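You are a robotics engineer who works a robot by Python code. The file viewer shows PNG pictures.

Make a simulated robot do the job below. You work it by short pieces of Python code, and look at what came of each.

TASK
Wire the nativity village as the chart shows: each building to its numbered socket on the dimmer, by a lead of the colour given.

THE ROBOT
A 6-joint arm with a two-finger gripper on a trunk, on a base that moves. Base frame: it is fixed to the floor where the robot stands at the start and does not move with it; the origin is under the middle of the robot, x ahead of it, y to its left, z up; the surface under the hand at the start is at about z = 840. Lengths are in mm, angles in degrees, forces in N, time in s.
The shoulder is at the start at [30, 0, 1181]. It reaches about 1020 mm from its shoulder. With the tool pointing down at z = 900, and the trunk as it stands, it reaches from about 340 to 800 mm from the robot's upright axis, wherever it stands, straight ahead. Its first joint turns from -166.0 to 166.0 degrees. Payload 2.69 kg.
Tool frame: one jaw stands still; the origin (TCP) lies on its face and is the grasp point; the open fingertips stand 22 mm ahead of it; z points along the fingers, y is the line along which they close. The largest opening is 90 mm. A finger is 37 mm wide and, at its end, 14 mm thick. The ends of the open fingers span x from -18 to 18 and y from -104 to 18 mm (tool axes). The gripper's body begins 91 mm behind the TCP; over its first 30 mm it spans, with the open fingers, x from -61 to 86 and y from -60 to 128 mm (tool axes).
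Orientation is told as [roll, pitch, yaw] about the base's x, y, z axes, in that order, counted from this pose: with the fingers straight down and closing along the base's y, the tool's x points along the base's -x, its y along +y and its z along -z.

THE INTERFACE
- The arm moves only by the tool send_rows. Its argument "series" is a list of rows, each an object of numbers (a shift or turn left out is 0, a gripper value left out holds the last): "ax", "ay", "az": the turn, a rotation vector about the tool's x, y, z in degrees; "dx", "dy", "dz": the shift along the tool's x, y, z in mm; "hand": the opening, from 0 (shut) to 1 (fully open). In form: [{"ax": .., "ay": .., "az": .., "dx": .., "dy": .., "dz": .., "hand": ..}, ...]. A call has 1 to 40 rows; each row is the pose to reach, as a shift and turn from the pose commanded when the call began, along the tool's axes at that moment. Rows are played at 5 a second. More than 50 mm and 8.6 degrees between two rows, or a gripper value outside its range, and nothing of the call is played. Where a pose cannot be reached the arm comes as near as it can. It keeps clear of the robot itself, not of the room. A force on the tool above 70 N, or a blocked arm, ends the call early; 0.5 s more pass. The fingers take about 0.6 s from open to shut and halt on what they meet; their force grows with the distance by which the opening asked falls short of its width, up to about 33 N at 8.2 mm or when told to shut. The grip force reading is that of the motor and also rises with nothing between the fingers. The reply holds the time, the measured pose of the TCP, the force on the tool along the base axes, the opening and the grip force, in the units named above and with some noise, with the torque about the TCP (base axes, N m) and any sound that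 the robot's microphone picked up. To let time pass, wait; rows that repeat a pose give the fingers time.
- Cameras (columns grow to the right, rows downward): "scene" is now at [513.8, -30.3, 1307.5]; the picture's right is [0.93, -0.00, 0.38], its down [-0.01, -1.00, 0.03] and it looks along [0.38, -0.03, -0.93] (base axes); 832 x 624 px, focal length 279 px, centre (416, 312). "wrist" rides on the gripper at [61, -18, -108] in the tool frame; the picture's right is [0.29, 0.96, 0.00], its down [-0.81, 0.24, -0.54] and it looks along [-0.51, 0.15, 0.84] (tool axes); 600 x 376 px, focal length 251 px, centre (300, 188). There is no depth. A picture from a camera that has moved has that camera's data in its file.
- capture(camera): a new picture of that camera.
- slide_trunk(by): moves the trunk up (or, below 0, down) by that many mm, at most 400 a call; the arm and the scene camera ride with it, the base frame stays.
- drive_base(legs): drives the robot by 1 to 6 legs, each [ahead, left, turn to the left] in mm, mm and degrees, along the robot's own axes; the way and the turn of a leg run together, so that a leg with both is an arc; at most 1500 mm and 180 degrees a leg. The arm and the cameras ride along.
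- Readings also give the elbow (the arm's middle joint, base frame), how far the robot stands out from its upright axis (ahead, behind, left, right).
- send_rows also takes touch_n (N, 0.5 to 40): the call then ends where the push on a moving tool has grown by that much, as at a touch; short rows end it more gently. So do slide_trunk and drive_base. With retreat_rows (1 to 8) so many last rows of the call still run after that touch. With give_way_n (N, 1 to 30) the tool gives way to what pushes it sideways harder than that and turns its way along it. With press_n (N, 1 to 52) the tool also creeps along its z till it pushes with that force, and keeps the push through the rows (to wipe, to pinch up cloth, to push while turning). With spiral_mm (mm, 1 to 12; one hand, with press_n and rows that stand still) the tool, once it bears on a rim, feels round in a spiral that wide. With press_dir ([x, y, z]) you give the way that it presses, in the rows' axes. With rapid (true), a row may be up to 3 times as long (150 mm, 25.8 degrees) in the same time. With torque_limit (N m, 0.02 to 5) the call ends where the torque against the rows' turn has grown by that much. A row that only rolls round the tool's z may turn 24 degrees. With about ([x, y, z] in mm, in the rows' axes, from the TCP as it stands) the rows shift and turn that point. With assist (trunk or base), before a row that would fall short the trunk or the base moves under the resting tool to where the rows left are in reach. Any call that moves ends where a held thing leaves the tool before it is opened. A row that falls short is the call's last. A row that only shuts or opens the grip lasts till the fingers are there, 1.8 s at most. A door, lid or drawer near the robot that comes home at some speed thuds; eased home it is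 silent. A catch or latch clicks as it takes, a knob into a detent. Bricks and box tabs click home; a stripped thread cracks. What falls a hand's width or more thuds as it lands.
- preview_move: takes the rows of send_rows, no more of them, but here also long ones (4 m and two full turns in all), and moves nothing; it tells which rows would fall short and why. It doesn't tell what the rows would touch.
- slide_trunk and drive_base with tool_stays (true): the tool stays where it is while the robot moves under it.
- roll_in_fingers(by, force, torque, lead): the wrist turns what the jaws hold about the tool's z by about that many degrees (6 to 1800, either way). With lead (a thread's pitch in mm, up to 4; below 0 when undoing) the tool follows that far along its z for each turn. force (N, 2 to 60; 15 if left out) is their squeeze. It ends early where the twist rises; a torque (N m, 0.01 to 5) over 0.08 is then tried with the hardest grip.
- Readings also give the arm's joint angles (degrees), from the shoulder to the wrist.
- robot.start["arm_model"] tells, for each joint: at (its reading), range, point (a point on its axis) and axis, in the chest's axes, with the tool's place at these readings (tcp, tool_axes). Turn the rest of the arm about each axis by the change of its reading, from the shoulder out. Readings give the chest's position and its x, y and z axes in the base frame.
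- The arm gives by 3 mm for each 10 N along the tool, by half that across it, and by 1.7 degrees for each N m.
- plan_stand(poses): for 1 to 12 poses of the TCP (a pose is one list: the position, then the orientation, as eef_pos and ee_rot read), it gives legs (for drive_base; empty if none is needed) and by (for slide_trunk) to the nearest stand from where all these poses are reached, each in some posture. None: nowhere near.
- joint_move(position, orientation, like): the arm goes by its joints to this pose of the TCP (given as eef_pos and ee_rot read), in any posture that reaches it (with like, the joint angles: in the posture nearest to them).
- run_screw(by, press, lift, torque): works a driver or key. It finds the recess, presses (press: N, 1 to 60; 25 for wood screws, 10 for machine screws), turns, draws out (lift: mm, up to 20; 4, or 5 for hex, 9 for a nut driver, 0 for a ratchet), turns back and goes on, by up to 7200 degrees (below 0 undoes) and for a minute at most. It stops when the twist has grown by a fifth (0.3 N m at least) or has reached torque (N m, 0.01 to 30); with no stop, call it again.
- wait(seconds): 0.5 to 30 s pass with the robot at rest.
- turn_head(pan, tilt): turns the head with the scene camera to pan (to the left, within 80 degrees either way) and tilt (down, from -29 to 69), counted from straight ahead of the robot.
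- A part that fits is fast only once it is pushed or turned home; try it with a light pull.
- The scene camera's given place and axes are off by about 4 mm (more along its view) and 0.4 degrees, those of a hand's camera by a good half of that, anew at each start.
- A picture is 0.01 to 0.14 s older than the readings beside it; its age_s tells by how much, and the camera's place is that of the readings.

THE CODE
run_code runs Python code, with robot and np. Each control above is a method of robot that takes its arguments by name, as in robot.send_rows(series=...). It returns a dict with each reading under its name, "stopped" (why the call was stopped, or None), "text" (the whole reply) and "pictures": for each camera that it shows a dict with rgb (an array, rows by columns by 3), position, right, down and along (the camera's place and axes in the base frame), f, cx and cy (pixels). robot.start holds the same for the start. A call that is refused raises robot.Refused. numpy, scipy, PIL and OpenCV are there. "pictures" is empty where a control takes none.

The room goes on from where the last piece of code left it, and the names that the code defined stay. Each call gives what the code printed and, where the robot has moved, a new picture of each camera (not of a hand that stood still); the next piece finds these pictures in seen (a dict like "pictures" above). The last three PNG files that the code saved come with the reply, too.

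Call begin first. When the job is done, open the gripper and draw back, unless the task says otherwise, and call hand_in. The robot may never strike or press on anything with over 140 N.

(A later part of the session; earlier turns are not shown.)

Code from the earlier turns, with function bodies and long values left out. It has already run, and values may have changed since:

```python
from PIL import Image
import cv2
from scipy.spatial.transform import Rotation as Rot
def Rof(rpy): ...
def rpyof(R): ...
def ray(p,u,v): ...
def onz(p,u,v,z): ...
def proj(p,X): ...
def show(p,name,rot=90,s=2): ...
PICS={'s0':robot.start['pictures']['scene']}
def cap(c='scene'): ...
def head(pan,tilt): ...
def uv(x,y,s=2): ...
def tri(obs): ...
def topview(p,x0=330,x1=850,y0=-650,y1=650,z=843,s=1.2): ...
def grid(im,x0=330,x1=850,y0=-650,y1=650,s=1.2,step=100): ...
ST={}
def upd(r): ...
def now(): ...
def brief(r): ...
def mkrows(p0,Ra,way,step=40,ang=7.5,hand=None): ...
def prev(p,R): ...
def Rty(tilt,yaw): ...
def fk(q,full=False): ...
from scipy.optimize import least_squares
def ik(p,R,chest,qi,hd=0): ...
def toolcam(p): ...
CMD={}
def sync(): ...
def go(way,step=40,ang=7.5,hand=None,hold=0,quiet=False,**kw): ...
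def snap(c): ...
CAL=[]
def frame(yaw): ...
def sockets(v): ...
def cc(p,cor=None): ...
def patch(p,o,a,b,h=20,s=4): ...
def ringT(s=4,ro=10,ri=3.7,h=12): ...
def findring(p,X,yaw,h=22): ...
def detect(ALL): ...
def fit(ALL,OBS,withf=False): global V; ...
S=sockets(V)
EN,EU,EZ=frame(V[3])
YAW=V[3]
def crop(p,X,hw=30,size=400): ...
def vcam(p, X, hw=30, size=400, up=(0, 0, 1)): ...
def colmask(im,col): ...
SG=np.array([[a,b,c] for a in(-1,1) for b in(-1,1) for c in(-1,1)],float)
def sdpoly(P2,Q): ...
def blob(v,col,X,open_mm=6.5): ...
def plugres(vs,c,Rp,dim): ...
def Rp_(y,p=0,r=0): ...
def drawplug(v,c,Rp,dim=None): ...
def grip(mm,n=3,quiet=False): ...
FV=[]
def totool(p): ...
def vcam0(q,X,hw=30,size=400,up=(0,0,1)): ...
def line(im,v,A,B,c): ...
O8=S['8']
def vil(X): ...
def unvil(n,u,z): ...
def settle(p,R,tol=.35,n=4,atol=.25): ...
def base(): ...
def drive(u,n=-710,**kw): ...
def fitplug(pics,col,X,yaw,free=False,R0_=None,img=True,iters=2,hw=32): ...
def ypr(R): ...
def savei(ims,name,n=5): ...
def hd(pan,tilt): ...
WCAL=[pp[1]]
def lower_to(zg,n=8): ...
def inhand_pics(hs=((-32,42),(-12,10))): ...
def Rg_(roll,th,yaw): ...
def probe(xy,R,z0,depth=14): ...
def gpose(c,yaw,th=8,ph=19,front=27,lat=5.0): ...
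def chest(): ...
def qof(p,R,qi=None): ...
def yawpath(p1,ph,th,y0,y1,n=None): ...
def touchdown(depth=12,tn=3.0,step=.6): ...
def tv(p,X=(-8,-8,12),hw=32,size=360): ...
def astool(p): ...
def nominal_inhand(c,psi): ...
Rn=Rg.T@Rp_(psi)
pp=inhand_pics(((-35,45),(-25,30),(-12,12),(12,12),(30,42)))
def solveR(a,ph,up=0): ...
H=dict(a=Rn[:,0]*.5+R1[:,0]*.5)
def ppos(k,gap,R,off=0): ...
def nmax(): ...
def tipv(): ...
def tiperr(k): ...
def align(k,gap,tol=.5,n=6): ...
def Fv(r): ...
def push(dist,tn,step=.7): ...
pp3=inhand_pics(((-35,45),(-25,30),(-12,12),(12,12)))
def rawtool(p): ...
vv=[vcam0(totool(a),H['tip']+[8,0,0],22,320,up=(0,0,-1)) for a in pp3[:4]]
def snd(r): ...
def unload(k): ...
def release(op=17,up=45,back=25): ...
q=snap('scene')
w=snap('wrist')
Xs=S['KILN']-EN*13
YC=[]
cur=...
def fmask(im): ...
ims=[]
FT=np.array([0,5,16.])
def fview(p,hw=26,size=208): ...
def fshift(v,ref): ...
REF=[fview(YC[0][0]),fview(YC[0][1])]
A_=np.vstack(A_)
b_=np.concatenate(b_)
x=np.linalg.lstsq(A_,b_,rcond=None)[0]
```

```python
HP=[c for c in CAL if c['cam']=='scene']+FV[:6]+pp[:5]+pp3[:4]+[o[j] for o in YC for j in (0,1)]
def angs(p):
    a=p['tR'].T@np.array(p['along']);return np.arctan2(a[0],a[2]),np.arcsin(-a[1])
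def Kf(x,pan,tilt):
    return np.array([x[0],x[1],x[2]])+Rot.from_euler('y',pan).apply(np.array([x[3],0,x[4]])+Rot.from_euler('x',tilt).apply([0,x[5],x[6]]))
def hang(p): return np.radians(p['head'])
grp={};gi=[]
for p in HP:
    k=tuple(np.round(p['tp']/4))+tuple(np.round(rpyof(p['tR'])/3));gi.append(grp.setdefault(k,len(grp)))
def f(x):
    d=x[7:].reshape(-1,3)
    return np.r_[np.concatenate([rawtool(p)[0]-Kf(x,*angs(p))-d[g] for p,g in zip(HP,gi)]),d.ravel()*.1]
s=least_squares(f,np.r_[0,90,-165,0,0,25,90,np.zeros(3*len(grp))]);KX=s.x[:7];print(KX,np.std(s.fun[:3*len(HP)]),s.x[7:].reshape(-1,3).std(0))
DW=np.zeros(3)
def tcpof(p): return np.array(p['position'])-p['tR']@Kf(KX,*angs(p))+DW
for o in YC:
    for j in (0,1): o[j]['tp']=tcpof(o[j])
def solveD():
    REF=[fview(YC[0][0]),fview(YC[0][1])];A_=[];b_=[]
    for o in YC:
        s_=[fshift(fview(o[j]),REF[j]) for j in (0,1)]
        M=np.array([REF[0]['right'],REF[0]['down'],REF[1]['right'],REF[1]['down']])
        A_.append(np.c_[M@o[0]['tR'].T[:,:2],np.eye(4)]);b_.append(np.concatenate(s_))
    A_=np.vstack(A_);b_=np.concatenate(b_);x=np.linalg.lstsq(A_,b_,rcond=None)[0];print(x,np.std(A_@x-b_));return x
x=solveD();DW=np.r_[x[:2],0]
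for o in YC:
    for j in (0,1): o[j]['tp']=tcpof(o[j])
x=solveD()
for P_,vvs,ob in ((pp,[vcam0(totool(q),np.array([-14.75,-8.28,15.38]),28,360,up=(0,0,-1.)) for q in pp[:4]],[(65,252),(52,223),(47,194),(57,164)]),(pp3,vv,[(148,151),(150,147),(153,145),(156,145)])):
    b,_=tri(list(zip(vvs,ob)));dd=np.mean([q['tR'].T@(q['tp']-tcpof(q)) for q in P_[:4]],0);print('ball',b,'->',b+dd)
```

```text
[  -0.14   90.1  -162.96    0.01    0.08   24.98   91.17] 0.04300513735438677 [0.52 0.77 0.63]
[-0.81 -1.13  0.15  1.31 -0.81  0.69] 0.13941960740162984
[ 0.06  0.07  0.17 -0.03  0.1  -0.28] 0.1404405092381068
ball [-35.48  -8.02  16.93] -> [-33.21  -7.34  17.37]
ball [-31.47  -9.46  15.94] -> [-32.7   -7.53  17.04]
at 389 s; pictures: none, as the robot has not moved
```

```python
def snap(c='scene'):
    p=dict(robot.capture(camera=c)['pictures'][c]);p['cam']=c
    p['tR']=ST['R'].copy();p['head']=ST['r'].get('head pan, tilt')
    if c=='scene': ST['p']=tcpof(p)
    p['tp']=ST['p'].copy();return p
def now(t=.5):
    r=upd(robot.wait(seconds=t));ST['pic']=snap();return r
for q in pp[:5]+pp3[:4]: q['tp']=tcpof(q)
def hullpts(dim):
    h=dim[:3]/2;c=dim[3]
    return np.concatenate([SG*(h-c*(1-np.eye(3)[i])) for i in range(3)])
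def plugres(vs,c,Rp,dim):
    W=c+hullpts(dim)@Rp.T;res=[]
    for v in vs:
        sc=v['f']/np.linalg.norm(c-v['position'])
        res.append((sdpoly(proj(v,W),v['C'])+.5)/sc)
    return np.concatenate(res)
def blob(v,col,X,open_mm=6.0):
    sc=v['f']/np.linalg.norm(X-v['position'])
    m=(cv2.GaussianBlur(colmask(v['rgb'],col),(0,0),1)>.5).astype('u1')
    k=int(open_mm*sc)|1
    o=cv2.morphologyEx(m,cv2.MORPH_OPEN,cv2.getStructuringElement(cv2.MORPH_ELLIPSE,(k,k)))
    n,lab,st,ce=cv2.connectedComponentsWithStats(o)
    if n<2: return None
    c=proj(v,X);i=1+np.argmin([np.min(np.linalg.norm(np.argwhere(lab==j)[::7,::-1]-c,axis=1)) for j in range(1,n)])
    k2=int(3.6*sc)|1
    mm=m&cv2.dilate((lab==i).astype('u1'),cv2.getStructuringElement(cv2.MORPH_ELLIPSE,(k2,k2)))
    C=max(cv2.findContours(mm,cv2.RETR_EXTERNAL,cv2.CHAIN_APPROX_NONE)[0],key=len)[:,0].astype(float)
    hull=cv2.convexHull(C.astype('f4'))[:,0]
    keep=-sdpoly(hull.astype(float),C)<.4*sc
    f=v['rgb'].astype('f4');s_=f.sum(2)+20
    fing=((f[...,2]-f[...,0]>.06*s_)&(f[...,1]>f[...,0])&(colmask(v['rgb'],'B')<.4 if col=='B' else True))|(f.sum(2)==0)
    k3=int(2.5*sc)|1
    fing=cv2.morphologyEx(fing.astype('u1'),cv2.MORPH_OPEN,np.ones((k3,k3),'u1'))
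    fing=cv2.dilate(fing,cv2.getStructuringElement(cv2.MORPH_ELLIPSE,(int(3*sc)|1,)*2))
    keep&=fing[C[:,1].astype(int),C[:,0].astype(int)]==0
    return C[keep][::3]+.5
c0=np.array([-32.85,-7.43,17.2])-H['a']*20.3
vs=[vcam0(astool(q),c0,28,320,up=(0,0,-1.)) for q in pp[:3]+pp3[:3]]
for v in vs: v['C']=blob(v,'R',c0)
def f(x):
    R=Rn@Rot.from_rotvec(np.radians(x[3:6])).as_matrix();d=np.r_[26,x[6:9]]
    return np.r_[plugres(vs,x[:3],R,d),(x[:3]+R[:,0]*x[9]-[-32.85,-7.43,17.2])*5]
s=least_squares(f,np.r_[c0,0,0,0,13,13,1.2,20.3],loss='soft_l1',f_scale=.2);print(s.x,np.median(np.abs(s.fun)))
Rf=Rn@Rot.from_rotvec(np.radians(s.x[3:6])).as_matrix();print(Rf[:,0])
ims=[drawplug(v,s.x[:3],Rf,np.r_[26,s.x[6:9]]) for v in vs]
# on-table plugs, with the same model
Xy=np.array([713.3,-142.7,847.5]);vy=[vcam(p_,Xy,32,320) for p_ in (CAL[1],CAL[5],CAL[6],CAL[23],CAL[17],YC[0][1],dict(PICS['e'],cam='scene'))]
for v in vy: v['C']=blob(v,'Y',Xy)
s2=least_squares(lambda x:plugres(vy,x[:3],Rp_(x[3]),x[4:]),np.r_[Xy,5,26,13,13,1.2],loss='soft_l1',f_scale=.2);print(s2.x,np.median(np.abs(s2.fun)))
ims+=[drawplug(v,s2.x[:3],Rp_(s2.x[3]),s2.x[4:]) for v in vy[:4]]
savei(ims,'a.png')
```

```text
[-12.87  -6.94  14.48  -3.98   0.1    1.2   12.86  11.55   1.37  20.18] 0.09318511147906657
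[-0.99 -0.03  0.14]
[ 713.   -142.09  849.02    5.41   26.57   12.84   14.34    1.8 ] 0.15594388324755915
at 389 s; pictures: a.png
```

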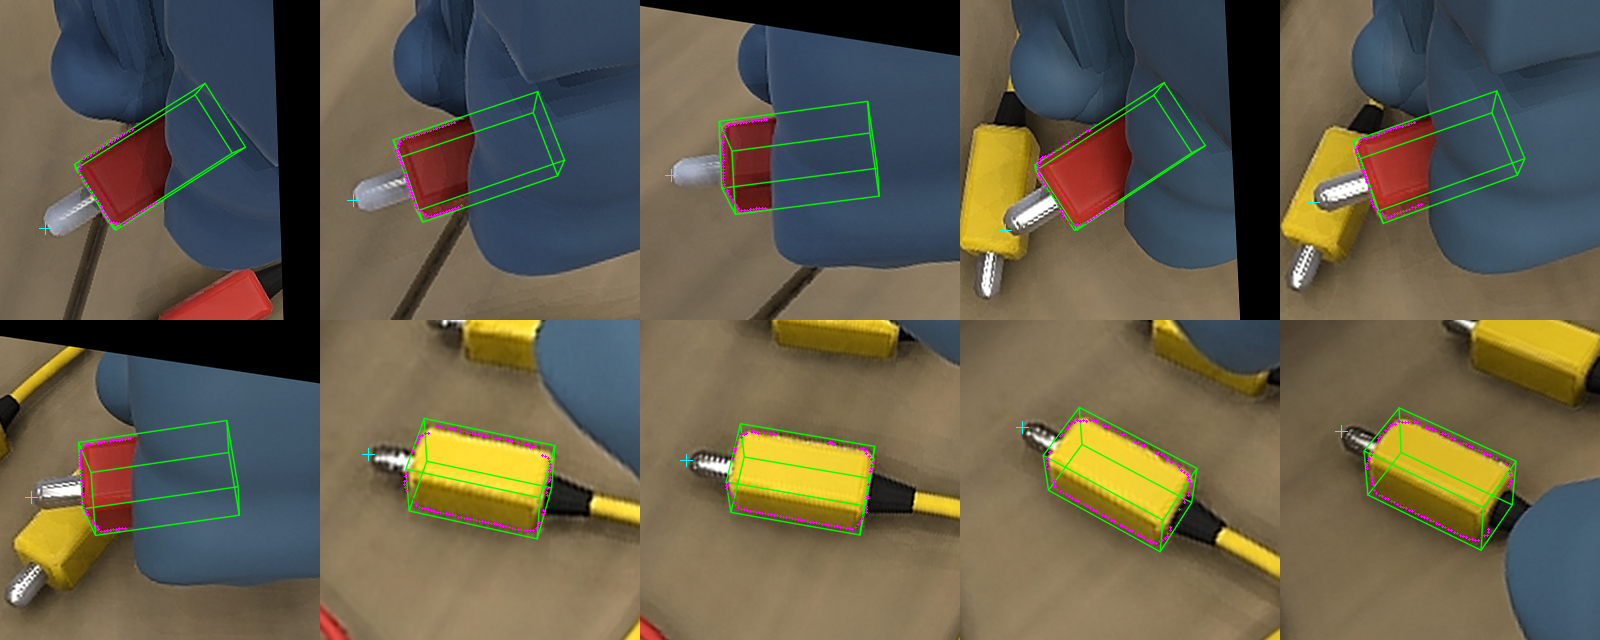

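```python
DIM=np.array([26,12.7,12.9,1.5]);PIN=9.8;ZP=847.6
def fitplug(pics,col,X,yaw,free=False,R0_=None,iters=2,hw=30,wz=1.5,wr=.03):
    X=np.array(X,float);Rb=Rp_(yaw) if R0_ is None else R0_;R00=Rb.copy()
    for it in range(iters):
        vs=[]
        for p in pics:
            q=p if p.get('done') else cc(p)
            if (X-q['position'])@q['along']<10: continue
            c=proj(q,X)
            if not(0<c[0]<q['rgb'].shape[1] and 0<c[1]<q['rgb'].shape[0]): continue
            v=vcam0(q,X,hw,300,up=p.get('up',EN+EZ*.3));v['C']=blob(v,col,X)
            if v['C'] is not None and len(v['C'])>8: vs.append(v)
        RR=lambda x:Rb@Rot.from_rotvec(np.radians(x[3:6])).as_matrix()
        def f(x):
            R=RR(x);r=plugres(vs,X+x[:3],R,DIM)-x[6]
            a=np.degrees(Rot.from_matrix(R00.T@R).as_rotvec())
            if free: return np.r_[r,a*wr,x[:3]*.02,x[6]*2]
            return np.r_[r,a[0]*.08,a[1]*.25,(X[2]+x[2]-ZP)*wz*.4,x[6]*2]
        s=least_squares(f,np.zeros(7),loss='soft_l1',f_scale=.25,jac='3-point')
        X=X+s.x[:3];Rb=RR(s.x)
    return X,Rb,float(np.median(np.abs(s.fun))),[drawplug(v,X,Rb) for v in vs]
def curang():
    e=rpyof(CMD['R']);return e[0],-e[1],e[2]
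def azim(p): b=base();return np.degrees(np.arctan2(p[1]-b[1],p[0]-b[0]))
def wrap(a): return (a+180)%360-180
def moveto(p,ph,th,yaw,step=35,ang=7,hold=2,quiet=True,turn=None):
    # turn the way that the last joint allows
    ph0,th0,y0=curang();p=np.array(p,float);p0=CMD['p'].copy()
    y0=azim(p0)+wrap(y0-azim(p0));y1=azim(p)+wrap(yaw-azim(p)) if turn is None else y0+turn
    n=int(abs(y1-y0)//50)+1
    way=[(p0+(p-p0)*i/n,Rg_(ph0+(ph-ph0)*i/n,th0+(th-th0)*i/n,y0+(y1-y0)*i/n)) for i in range(1,n+1)]
    while len(way)>3: 
        r=go(way[:3],step=step,ang=ang,quiet=quiet);way=way[3:]
        if r['stopped']: return r
    return go(way,step=step,ang=ang,hold=hold,quiet=quiet)
def up(z=940,step=30):
    if CMD['p'][2]<z-1: go([(np.r_[CMD['p'][:2],z],CMD['R'])],step=step,quiet=True)
def vtop(p,n0=-430,n1=40,u0=-620,u1=620,z=846,s=1.3):
    us=u1-(np.arange(int((u1-u0)*s))+.5)/s;ns=n1-(np.arange(int((n1-n0)*s))+.5)/s
    U,N=np.meshgrid(us,ns);W=O8+N[...,None]*EN+U[...,None]*EU;W[...,2]=z
    q=proj(cc(p),W)-.5;im=cv2.remap(p['rgb'],q[...,0].astype('f4'),q[...,1].astype('f4'),cv2.INTER_CUBIC)
    for n in range(int(np.ceil(n0/100))*100,int(n1),100):
        r=int((n1-n)*s);cv2.putText(im,str(n),(2,r+4),0,.45,(255,255,255),1)
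        for u in range(int(np.ceil(u0/100))*100,int(u1),100): cv2.drawMarker(im,(int((u1-u)*s),r),(255,255,255),0,7,1)
    for u in range(int(np.ceil(u0/100))*100,int(u1),100): cv2.putText(im,str(u),(int((u1-u)*s)-12,im.shape[0]-4),0,.45,(255,255,255),1)
    return im
def survey(u,z=1090,n=-200,hw=360,s=1.4,name='a.png'):
    up();hd(0,0);moveto(unvil(n,u-115,z),0,0,YAW);now();p=ST['pic'];ST['sv']=p
    if name: Image.fromarray(vtop(p,u0=u-hw,u1=u+hw,s=s)).save(name)
    return p
def rake(path,yaw,th=4,ph=0,press=2.0,z0=872):
    up();hd(10,20);R=Rg_(ph,th,yaw);off=R@[0,7,22];off[2]=0
    P0=np.r_[path[0][:2],0]-off
    moveto(P0+[0,0,930],ph,th,yaw);go([(P0+[0,0,z0],R)],step=15,hold=1,quiet=True)
    print('down',touchdown(14,2.5)[1:]);z=CMD['p'][2];d0=CMD['p']-P0
    go([(np.r_[q[:2],0]-off+d0,CMD['R']) for q in path[1:]],step=8,press_n=press,quiet=True);now();sync()
    go([(CMD['p']+[0,0,15],CMD['R']),(CMD['p']+[0,0,75],CMD['R'])],step=15,quiet=True)
now();sync()
rake([(535,-600),(508,-620),(410,-610)],42)
p=survey(-350)
```

```text
down ([538.1, -606.0, 863.7], [-2.1, -0.3, 2.0])
at 410 s; pictures: scene, wrist, a.png
```

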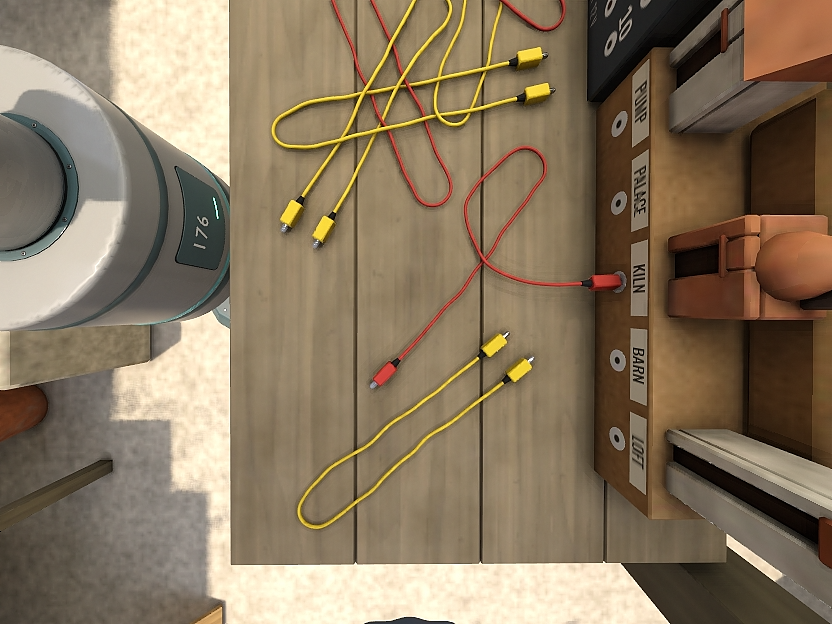

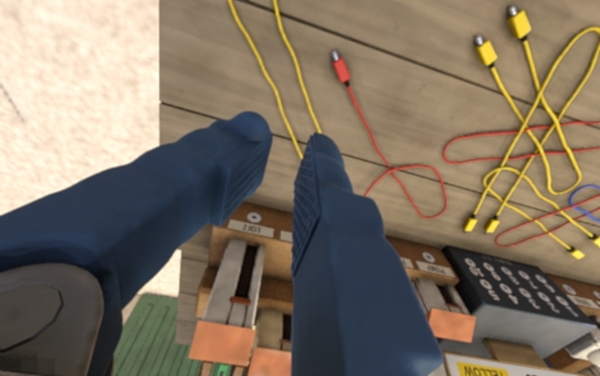

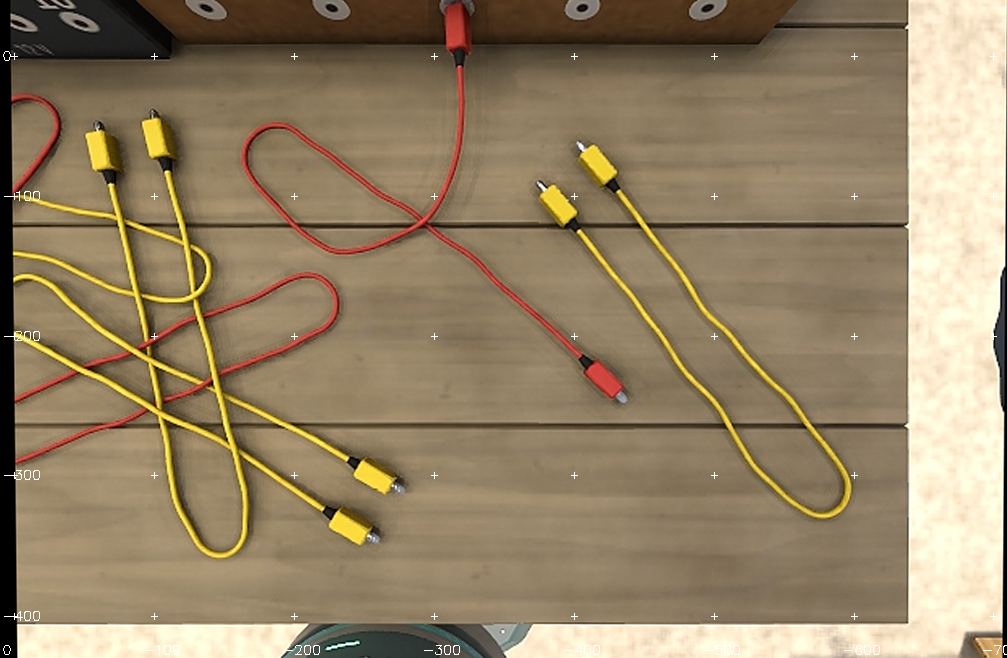

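```python
moveto(unvil(-250,-205,1050),0,0,YAW)
drive(120);now();sync()
p=survey(200,hw=380)
print([ (k,(vil(fr[0])-vil(S[k])).round(1),round(float(fr[1]),2)) for k in S for fr in [findring(cc(p),S[k],YAW)] if fr and fr[1]>.7])
```

```text
base [103.0, 117.0, -6.9] [-708.  114.    0.] t=414.3 pos=[561.2, 63.8, 1049.8] rot=[-0.2, 0.0, -6.7] F=[0.8, -0.4, 0.0] open=17.4 grip=0.1 q=[0.0, 4.4, 0.0, 109.3, -0.2, 66.2, 0.1] stop=None
[('6', array([ 0. , -0.3, -0.2]), 0.83), ('1', array([-0. , -0.3, -0.2]), 0.83), ('OVEN', array([ 0. , -0.2, -0.2]), 0.81), ('7', array([-0. , -0.2, -0.2]), 0.86), ('2', array([ 0. , -0.3, -0.1]), 0.85), ('MILL', array([-0. , -0.2, -0.2]), 0.83), ('8', array([-0. , -0.3, -0.2]), 0.85), ('3', array([ 0. , -0.4, -0.2]), 0.85), ('TOWER', array([ 0. , -0.2, -0.2]), 0.82), ('9', array([ 0. , -0.3, -0.2]), 0.86), ('FORGE', array([-0. , -0.3, -0.1]), 0.82)]
at 416 s; pictures: scene, wrist, a.png
```

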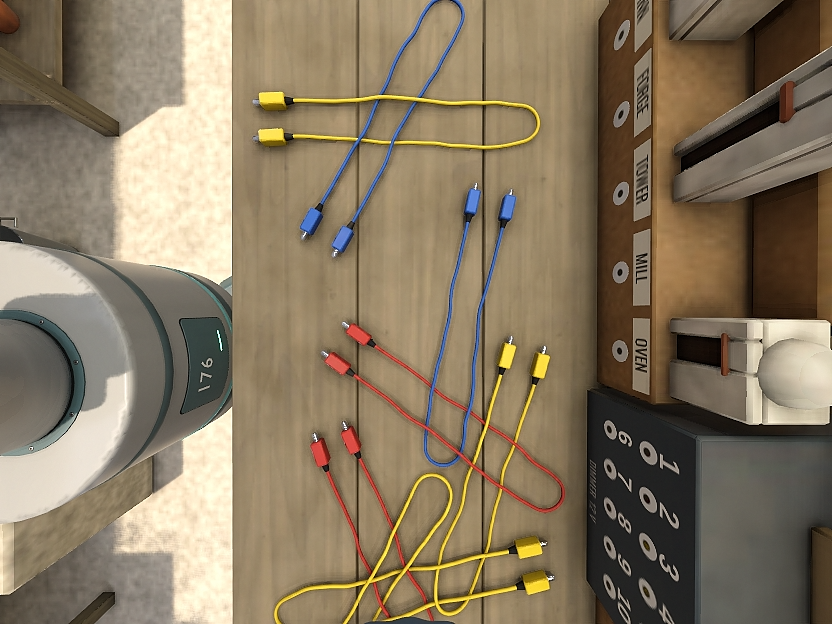

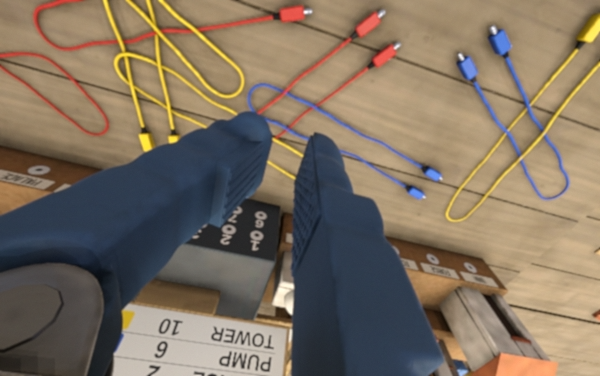

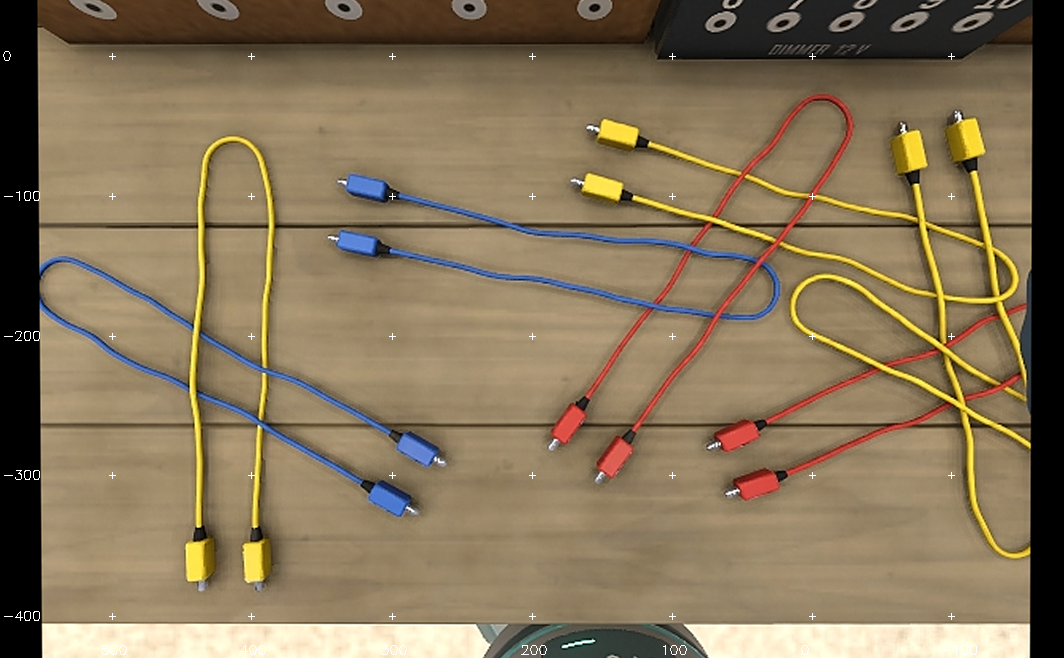

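```python
G={}
def gpose(c,psi,th,ph,front,mir,lat=5.0):
    f,l,_=frame(psi);p=np.array(c,float)+f*(13-front)+l*(-lat if mir else lat);p[2]=862.6+15*abs(np.sin(np.radians(th)))
    return p,(ph,-th if mir else th,psi+180*mir)
def look(col,n,u,h,th=8,ph=19,front=27.5,mir=False,zh=70,back=28,pic=None,head=(-8,18),side=0,zup=960,free=False):
    X=unvil(n,u,ZP);psi=YAW+h;pic=ST['sv'] if pic is None else pic
    X,Rb,e,ims=fitplug([pic],col,X,psi);psi=ypr(Rb)[0];print('coarse',vil(X),round(wrap(psi-YAW),1),round(e,2))
    g,a=gpose(X,psi,th,ph,front,mir);f,l,_=frame(psi)
    up(zup);grip(17,2,quiet=True);hd(-head[0] if mir else head[0],head[1])
    hov=g+EZ*zh-f*back+EN*side
    moveto(np.r_[hov[:2],max(CMD['p'][2],hov[2])],*a,hold=0);now();print('nmax up',round(nmax(),1),ST['r']['joint angles'])
    G.update(col=col,th=th,ph=ph,front=front,mir=mir,X=X,psi=psi,hov=hov,pics=[pic,ST['pic']],g=g,free=free)
def look2():
    go([(G['hov'],CMD['R'])],hold=2,quiet=True,step=25,touch_n=6);now();G['pics'].append(ST['pic'])
    X,Rb,e,ims=fitplug(G['pics'],G['col'],G['X'],G['psi'],free=G['free']);G['X']=X;G['psi']=ypr(Rb)[0];G['Rb']=Rb
    print('fine',vil(X),round(wrap(G['psi']-YAW),1),ypr(Rb)[1:],round(e,2),'nmax',round(nmax(),1))
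    g,a=gpose(X,G['psi'],G['th'],G['ph'],G['front'],G['mir']);G['g']=g;G['a']=a
    # footprint of the fingers on a top view
    v=vcam0(cc(G['pics'][1]),X,55,300,up=EN+EZ*.3);im=v['rgb'].copy();R=Rg_(*a)
    for Q in ([[-19,0,22],[19,0,22],[19,15,19],[-19,15,19]],[[-23,-19,5],[23,-19,5],[23,-36,8],[-23,-36,8]]):
        Q=g+np.array(Q,float)@R.T;Q[:,2]=843
        for i in range(4): line(im,v,Q[i],Q[(i+1)%4],(255,255,255))
    G['ims']=ims+[im];savei(G['ims'],'a.png')
def grab(lift=25,dz=0):
    g=G['g'];R=Rg_(*G['a']);f,l,_=frame(G['psi']);d=np.zeros(3)
    go([(g+EZ*26,R)],step=20,hold=1,quiet=True,touch_n=6)
    for i in range(4):
        now();e=g+EZ*(26 if i==0 else 19)-ST['p']
        if i>0 and abs(e@l)<.8 and abs(e@f)<1.2: break
        a=Rot.from_matrix(R@ST['R'].T).as_rotvec()*.7
        go([(CMD['p']+e*(1 if i==0 else .7)-(EZ*7 if i==0 else 0),Rot.from_rotvec(a).as_matrix()@CMD['R'])],hold=1,quiet=True)
    r=go([(CMD['p']-EZ*11,CMD['R'])],step=4,hold=1,quiet=True,touch_n=4)
    st,_,F=touchdown(13,3.0);e=ST['p']-g
    print('down: fwd,left,z',np.array([e@f,e@l,e[2]]),F,'touch' if st else 'NO TOUCH')
    G['ims']=[tv(snap('wrist'),size=300)]
    if e[2]>2.2+dz: print('too high');savei(G['ims'],'a.png');return False
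    r=grip(0,4,quiet=True);now();G['zdown']=ST['p'][2]
    G['cn']=ST['R'].T@(G['X']-ST['p']);G['Rn']=ST['R'].T@Rp_(G['psi']);G['cn']+=(-7.2-G['cn'][1])*G['Rn'][:,1]/G['Rn'][1,1]
    if lift: r=go([(CMD['p']+EZ*lift,CMD['R'])],step=8,hold=2,quiet=True)
    r=now();print('opening',r['opening'],r['finger_force'],r['force'])
    G['ims'].append(tv(snap('wrist'),size=300));savei(G['ims'],'a.png')
    return 8.5<r['opening']<13.5
def putdown():
    z=G['zdown']
    go([(np.r_[CMD['p'][:2],z+7],CMD['R'])],step=8,hold=1,quiet=True,touch_n=4)
    st,_,F=touchdown(13,2.5);print('put',ST['p'][2]-z,F)
    go([(CMD['p']+EZ*1.5,CMD['R'])],quiet=True);grip(17,3,quiet=True)
    y=CMD['R'][:,1].copy();y[2]=0
    go([(CMD['p']+y*1.5+EZ*3,CMD['R']),(CMD['p']+y*1.5+EZ*25,CMD['R']),(CMD['p']+EZ*70,CMD['R'])],step=10,quiet=True)
moveto(unvil(-200,0,1000),0,0,YAW);drive(0);now();sync()
look('Y',-68,-68,12);look2()
```

```text
base [90.9, 10.2, -6.4] [-706.    6.    0.] t=419.1 pos=[577.7, -166.5, 999.0] rot=[-0.1, 0.1, -7.1] F=[0.6, 0.0, 0.2] open=17.4 grip=0.0 q=[13.8, 14.7, 0.0, 104.0, -0.1, 61.3, -13.2] stop=None
coarse [-70.   -66.99 847.72] 11.7 0.15
nmax up -69.4 [16.6, 26.0, 0.0, 88.9, 22.1, 68.5, -37.7]
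fine [-69.81 -67.3  848.03] 11.6 [ 2.18 -5.83] 0.19 nmax -68.3
at 427 s; pictures: scene, wrist, a.png
```

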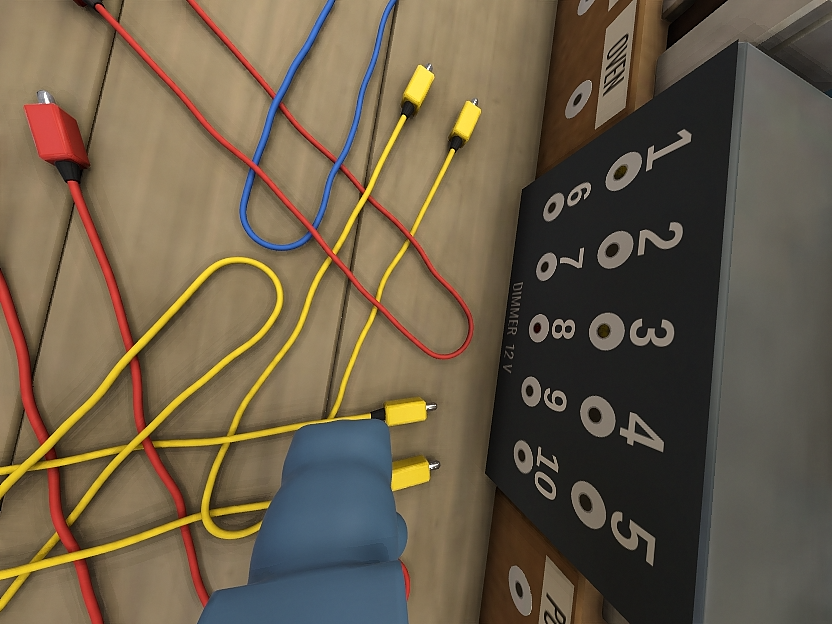

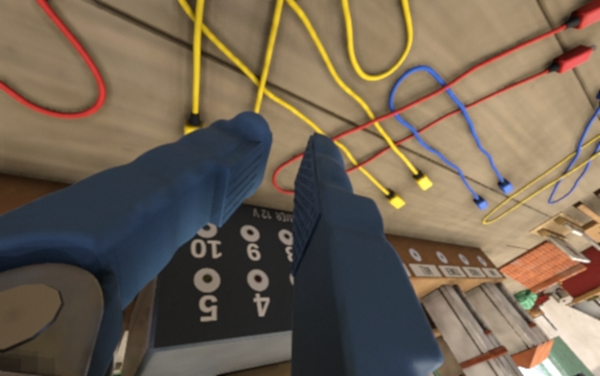

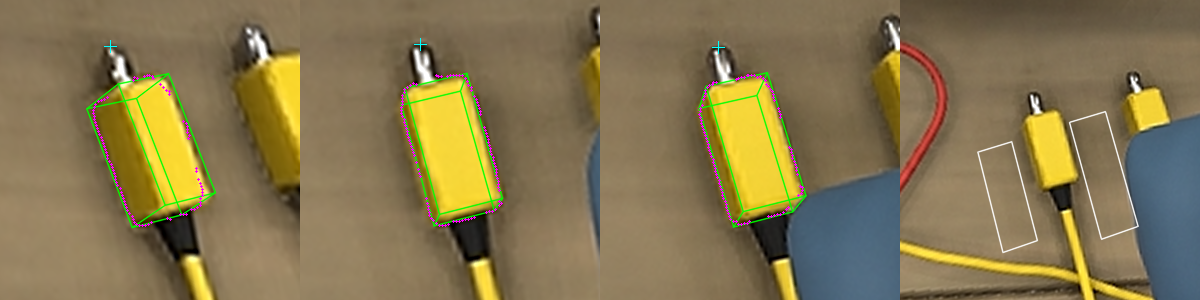

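```python
if grab(lift=2):
    ims=G['ims']
    go([(CMD['p']+EU*38+EN*8,CMD['R'])],step=6,hold=1,quiet=True,touch_n=6)
    go([(CMD['p']-EU*4,CMD['R'])],step=6,hold=1,quiet=True)
    putdown()
    survey(-60,z=1000,n=-130,name=None)
    look('Y',-61,-107,12);look2();savei(ims+G['ims'][1:],'a.png')
```

```text
down: fwd,left,z [-0.47 -1.73 -0.83] [0.9, 0.7, -0.5] touch
opening 10.5 32.8 [-0.2, 0.2, -0.1]
put 0.009013578102326392 [0.5, 0.6, 0.9]
coarse [ -59.64 -106.89  847.66] 13.9 0.12
nmax up -55.3 [20.1, 30.0, 0.0, 82.9, 21.2, 72.2, -42.2]
fine [ -59.65 -106.89  847.49] 12.5 [ 5.87 -6.17] 0.11 nmax -54.3
at 464 s; pictures: scene, wrist, a.png
```

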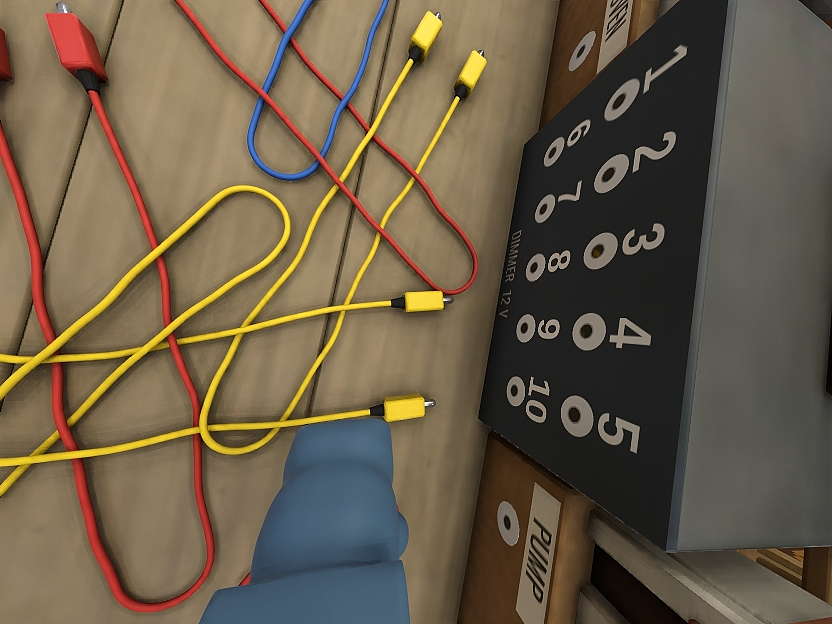

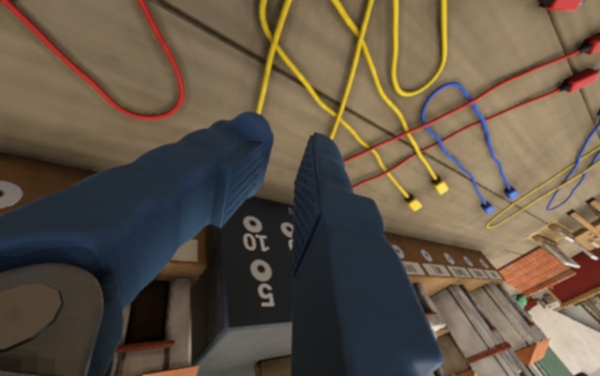

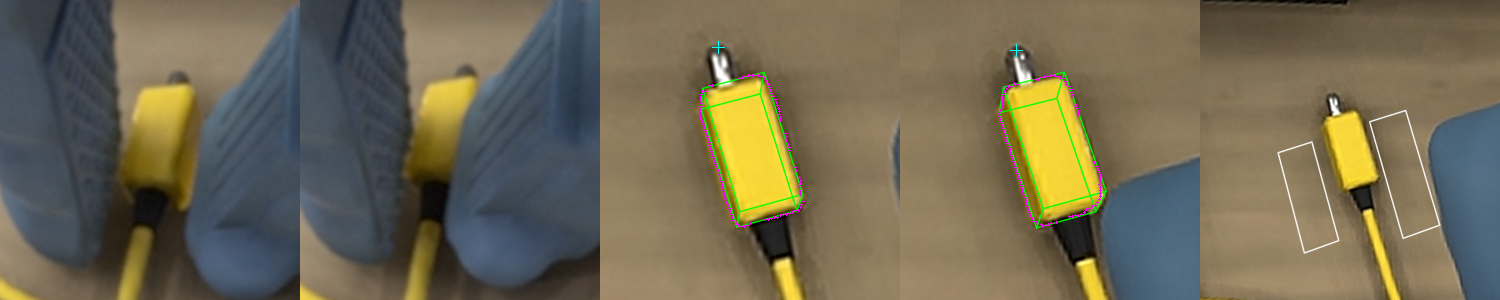

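```python
DIM=np.array([26.2,13.0,13.0,1.5])
def solveR(a,ph,up=0,mir=False):
    d=EN*np.cos(np.radians(up))+EZ*np.sin(np.radians(up))
    s=least_squares(lambda x:Rg_(ph,x[0],x[1])@a-d,[0,YAW+180*mir]);return Rg_(ph,*s.x),s.x
def carry(pts,ph=None,th=None,tn=5,step=22):
    # pts: (n,u,z of the plug's middle, heading from the panel's normal); headings are unwrapped
    a=curang();ph=a[0] if ph is None else ph;th=a[1] if th is None else th
    for n,u,z,h in pts:
        a=curang();y1=YAW+h+180*G['mir'];y0=y1+wrap(a[2]-y1)
        R=Rg_(ph,th,y1);p=unvil(n,u,z)-R@G['cn'];p0=CMD['p'].copy();k=int(abs(y1-y0)//45)+1
        r=go([(p0+(p-p0)*i/k,Rg_(a[0]+(ph-a[0])*i/k,a[1]+(th-a[1])*i/k,y0+(y1-y0)*i/k)) for i in range(1,k+1)],step=step,ang=6,touch_n=tn,quiet=True)
        if r['stopped'] or not 8.5<r['opening']<13.5 or np.linalg.norm(ST['p']-p)>8: print('CARRY STOPPED',brief(r));return False
    return True
def measure():
    now();sg=-1 if G['mir'] else 1;pp=[]
    for h in ((-12,10),(-24,28),(-33,44)):
        hd(sg*h[0],h[1]);pp.append(snap())
    hd(sg*5,25)
    c,R,e,ims=fitplug([astool(q) for q in pp],G['col'],G['cn'],0,free=True,R0_=G['Rn'],hw=27,wr=.1)
    H['a']=R[:,0]*.6+G['Rn'][:,0]*.4;H['a']/=np.linalg.norm(H['a']);H['tip']=c+R[:,0]*(13.1+PIN);H['c']=c;H['R']=R;H['pp']=pp
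    print('in hand',c,'nominal',G['cn'],'rel',ypr(G['Rn'].T@R),'tip',H['tip'],round(e,2))
    G['ims']=ims;savei(ims,'a.png')
def stage(k,gap=80,ph=10,dz=8):
    n,u,z=vil(S[k]);ok=carry([(n-gap-23,u,z+dz,0)],ph=ph)
    if ok: measure()
    return ok
def plug(k,ph=10,up=0,fmax=19):
    R,x=solveR(H['a'],ph,up,G['mir']);print('lean,yaw',x)
    go([(ppos(k,22,R),R)],step=15,hold=2,quiet=True,touch_n=6);now()
    a=Rot.from_matrix(R@ST['R'].T).as_rotvec();go([(CMD['p'],Rot.from_rotvec(a).as_matrix()@CMD['R'])],quiet=True);now()
    fr=findring(cc(ST['pic']),S[k],YAW,h=16);print('ring',fr and ((vil(fr[0])-vil(S[k])),round(float(fr[1]),2)),'hand ahead of plug face',round(nmax()-tipv()[0]+PIN,1))
    go([(CMD['p']+EN*17,CMD['R'])],step=6,hold=1,quiet=True,touch_n=5)
    print('aligned',align(k,3.5,tol=.6,n=5));G['ims']=[tv(ST['pic'],H['tip'],20,300)]
    return drivein(k,fmax)
def drivein(k,fmax=19):
    snapd=False;log=[]
    for i in range(22):
        e=tiperr(k);F=Fv(ST['r'])
        lat=(EU*F[1]+EZ*F[2]*1.3)*.1 if np.abs(F[1:]).max()>2 else (-(EU*e[1]+EZ*e[2])*.5 if e[0]<0 else 0)
        r=go([(CMD['p']+EN*(1.4 if F[0]>-12 else .8)+lat,CMD['R'])],step=.8,hold=1,quiet=True);s_=snd(r);r=now();s_+=snd(r)
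        e=tiperr(k);F=Fv(r);log.append(f"{e[0]:.1f}/{F[0]:.0f}"+(str(s_) if s_ else ''))
        snapd|=any('snap' in x for x in s_)
        if snapd and F[0]<-11: break
        if F[0]<-fmax or (e[0]<2.2 and F[0]<-9) or not 8.5<r['opening']<13.5 or e[0]>13: break
    print(' '.join(log));print('end',e,F,'SNAP' if snapd else 'no snap',r['opening'])
    G['ims']+=[tv(ST['pic'],H['tip'],20,300),tv(snap('wrist'),H['tip'],20,300)];savei(G['ims'],'a.png')
    return snapd
DONE=[]
def finish(k,op=16):
    print('unloaded',*unload(k));print(release(op));DONE.append((k,G['col']))
    go([(CMD['p']-EN*25+EZ*25,CMD['R'])],hold=1,quiet=True);hd(0,15);now()
    G['ims'].append(vcam(ST['pic'],S[k]-EN*13,35,300)['rgb']);savei(G['ims'],'a.png')
if grab(): stage('10')
```

```text
down: fwd,left,z [-0.71  1.11 -1.31] [0.4, 0.2, 1.9] touch
opening 11.2 33.3 [0.2, -0.1, 0.6]
in hand [-12.41  -7.14  13.38] nominal [-11.43  -7.2   16.03] rel [ 1.18  0.03 -0.38] tip [-35.07  -7.71  16.64] 0.11
at 485 s; pictures: scene, wrist, a.png
```

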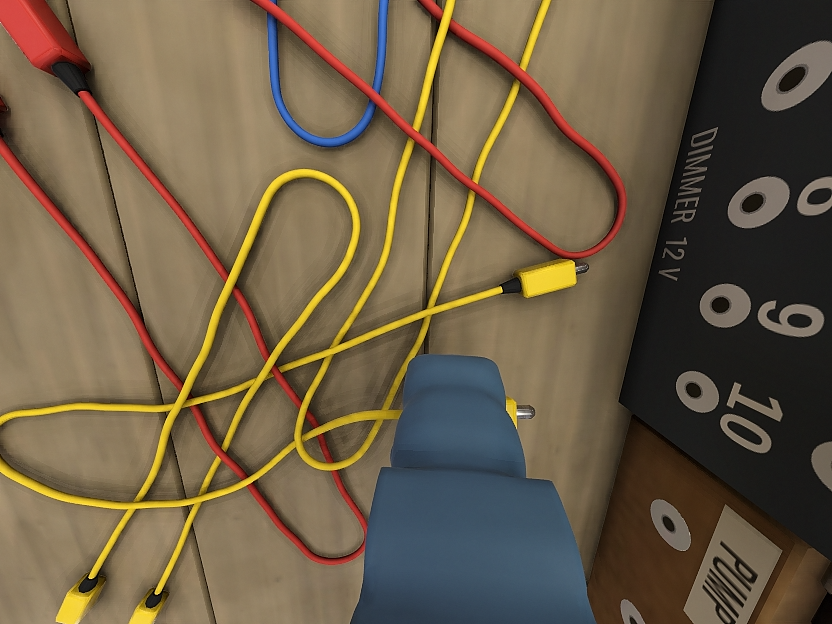

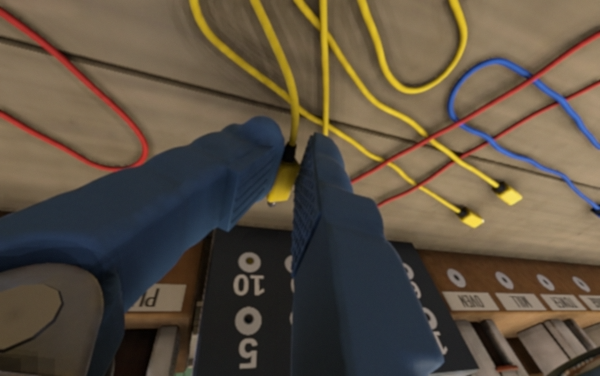

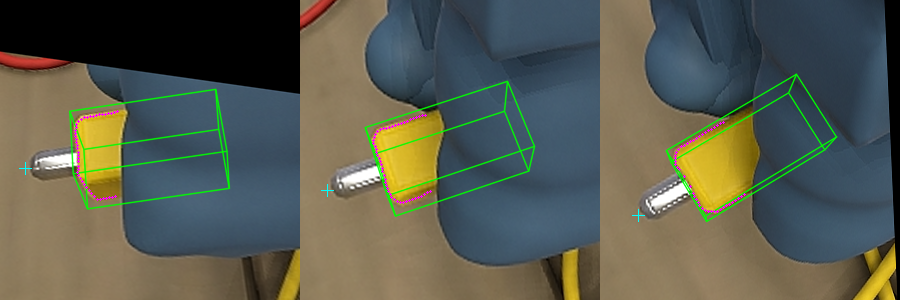

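```python
if plug('10'): finish('10')
```

```text
lean,yaw [ 8.24 -6.73]
ring (array([ 0.  , -0.06, -0.04]), 0.83) hand ahead of plug face 6.7
aligned [-3.41  0.07 -0.22]
-0.9/1 0.1/0 1.0/-0 2.3/-2 2.9/-4 4.4/-5 4.8/-8 5.2/-8 6.1/-11 8.6/-8['heard: snap'] 10.2/-9 10.3/-13
end [10.34  0.84  0.83] [-12.54  -0.47   1.1 ] SNAP 11.2
unloaded [9.73 0.99 0.61] [-2.21  1.54 -1.3 ]
([], array([-1.08, -0.24,  0.1 ]))
at 517 s; pictures: scene, wrist, a.png
```

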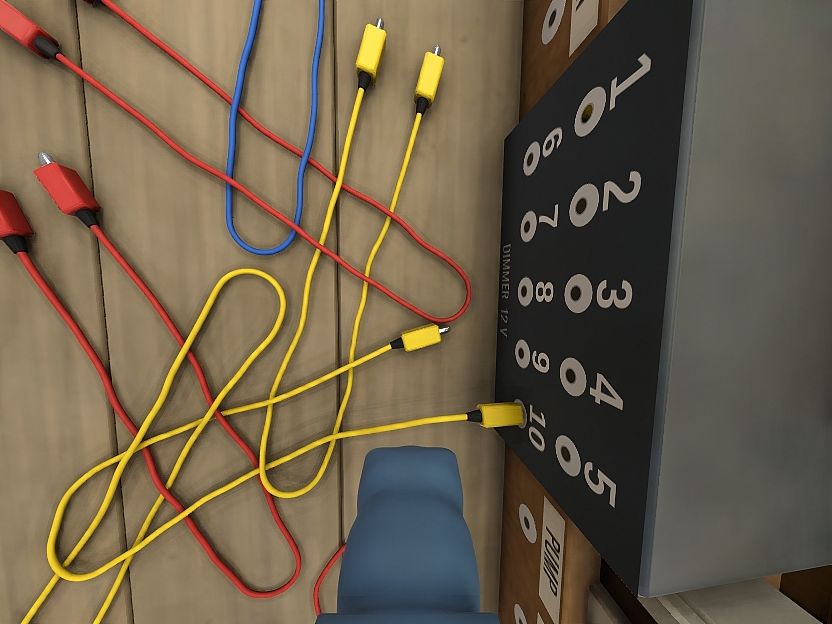

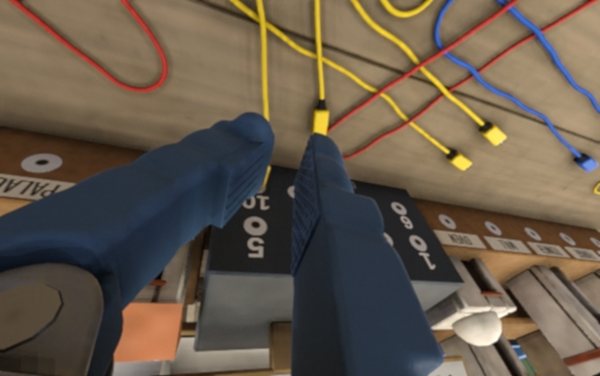

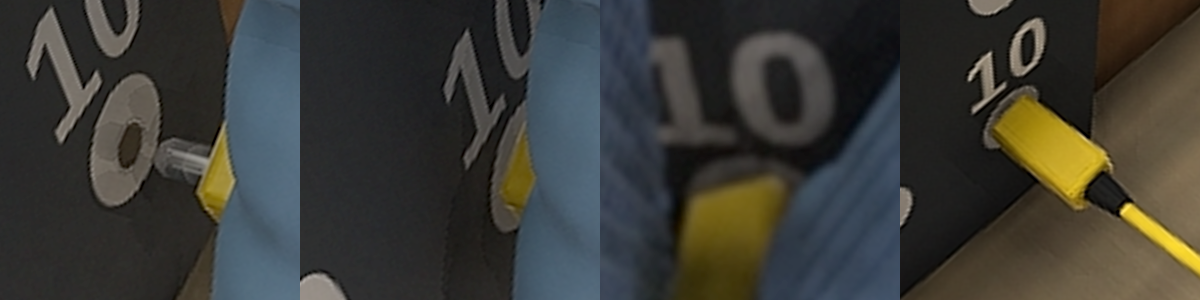

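```python
def nmax():
    r=ST['r'];b=base();d=np.radians(b[2]-YAW);vb=vil(np.r_[b[:2],0]);du=vil(ST['p'])[1]-vb[1]
    return vb[0]+(r['stands out'][0]-du*np.sin(d))/np.cos(d)
up(980);moveto(unvil(-230,0,1020),0,0,YAW)
drive(350);now();sync()
survey(130,z=1020,n=-140,name=None)
look('Y',-56,139,74,th=2,ph=21,mir=True,zup=1040,back=0,head=(-8,30))
for h in ((0,20),(0,35),(0,50)):
    hd(*h);print(h,nmax())
hd(8,25)
```

```text
base [128.9, 347.0, -6.9] [-711.  345.    0.] t=522.0 pos=[604.1, 274.9, 1019.1] rot=[-0.1, 0.3, -7.5] F=[-0.9, 0.3, -0.1] open=15.8 grip=0.0 q=[1.8, 8.6, 0.0, 109.0, -0.1, 62.4, -1.1] stop=None
coarse [-57.29 139.31 847.67] 75.1 0.11
nmax up 11.3 [21.1, 25.3, 0.0, 84.2, 5.0, 49.5, 82.0]
(0, 20) 25.34495121964983
(0, 35) 8.344730837458997
(0, 50) 0.3446271281926556
at 540 s; pictures: scene, wrist
```

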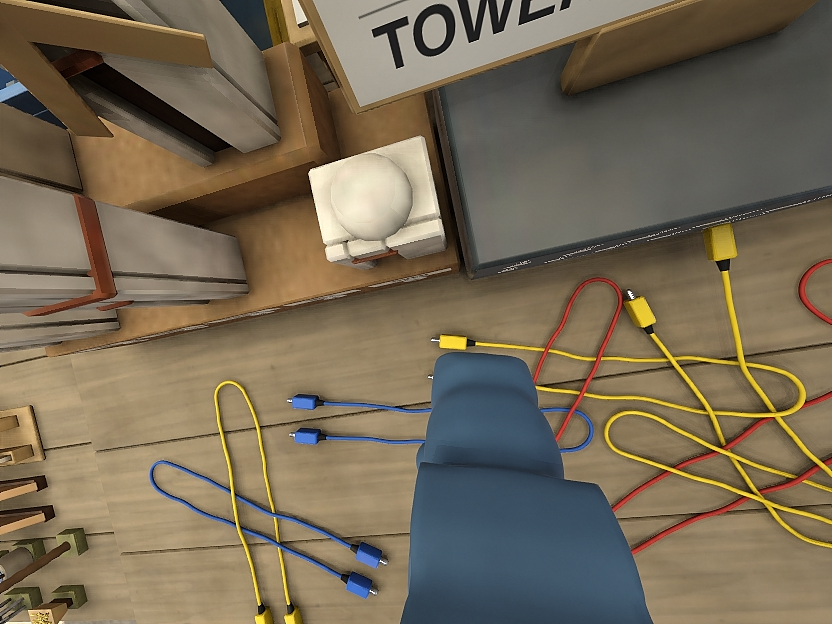

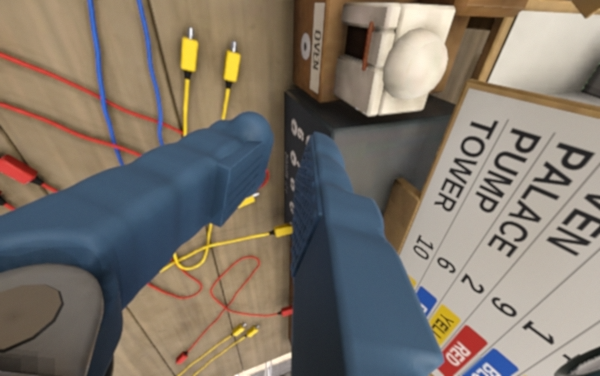

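```python
G['hov']=G['hov']-EN*25
look2();ims=G['ims']
hd(0,52);print(nmax())
ok=grab(lift=22);savei(ims[1:]+G['ims'],'a.png')
```

```text
fine [-58.05 139.07 849.92] 74.8 [ 0.35 -0.52] 0.12 nmax -6.6
-26.65474598976232
down: fwd,left,z [-0.67 -0.52  6.52] [0.2, -1.1, 0.2] touch
too high
at 554 s; pictures: scene, wrist, a.png
```

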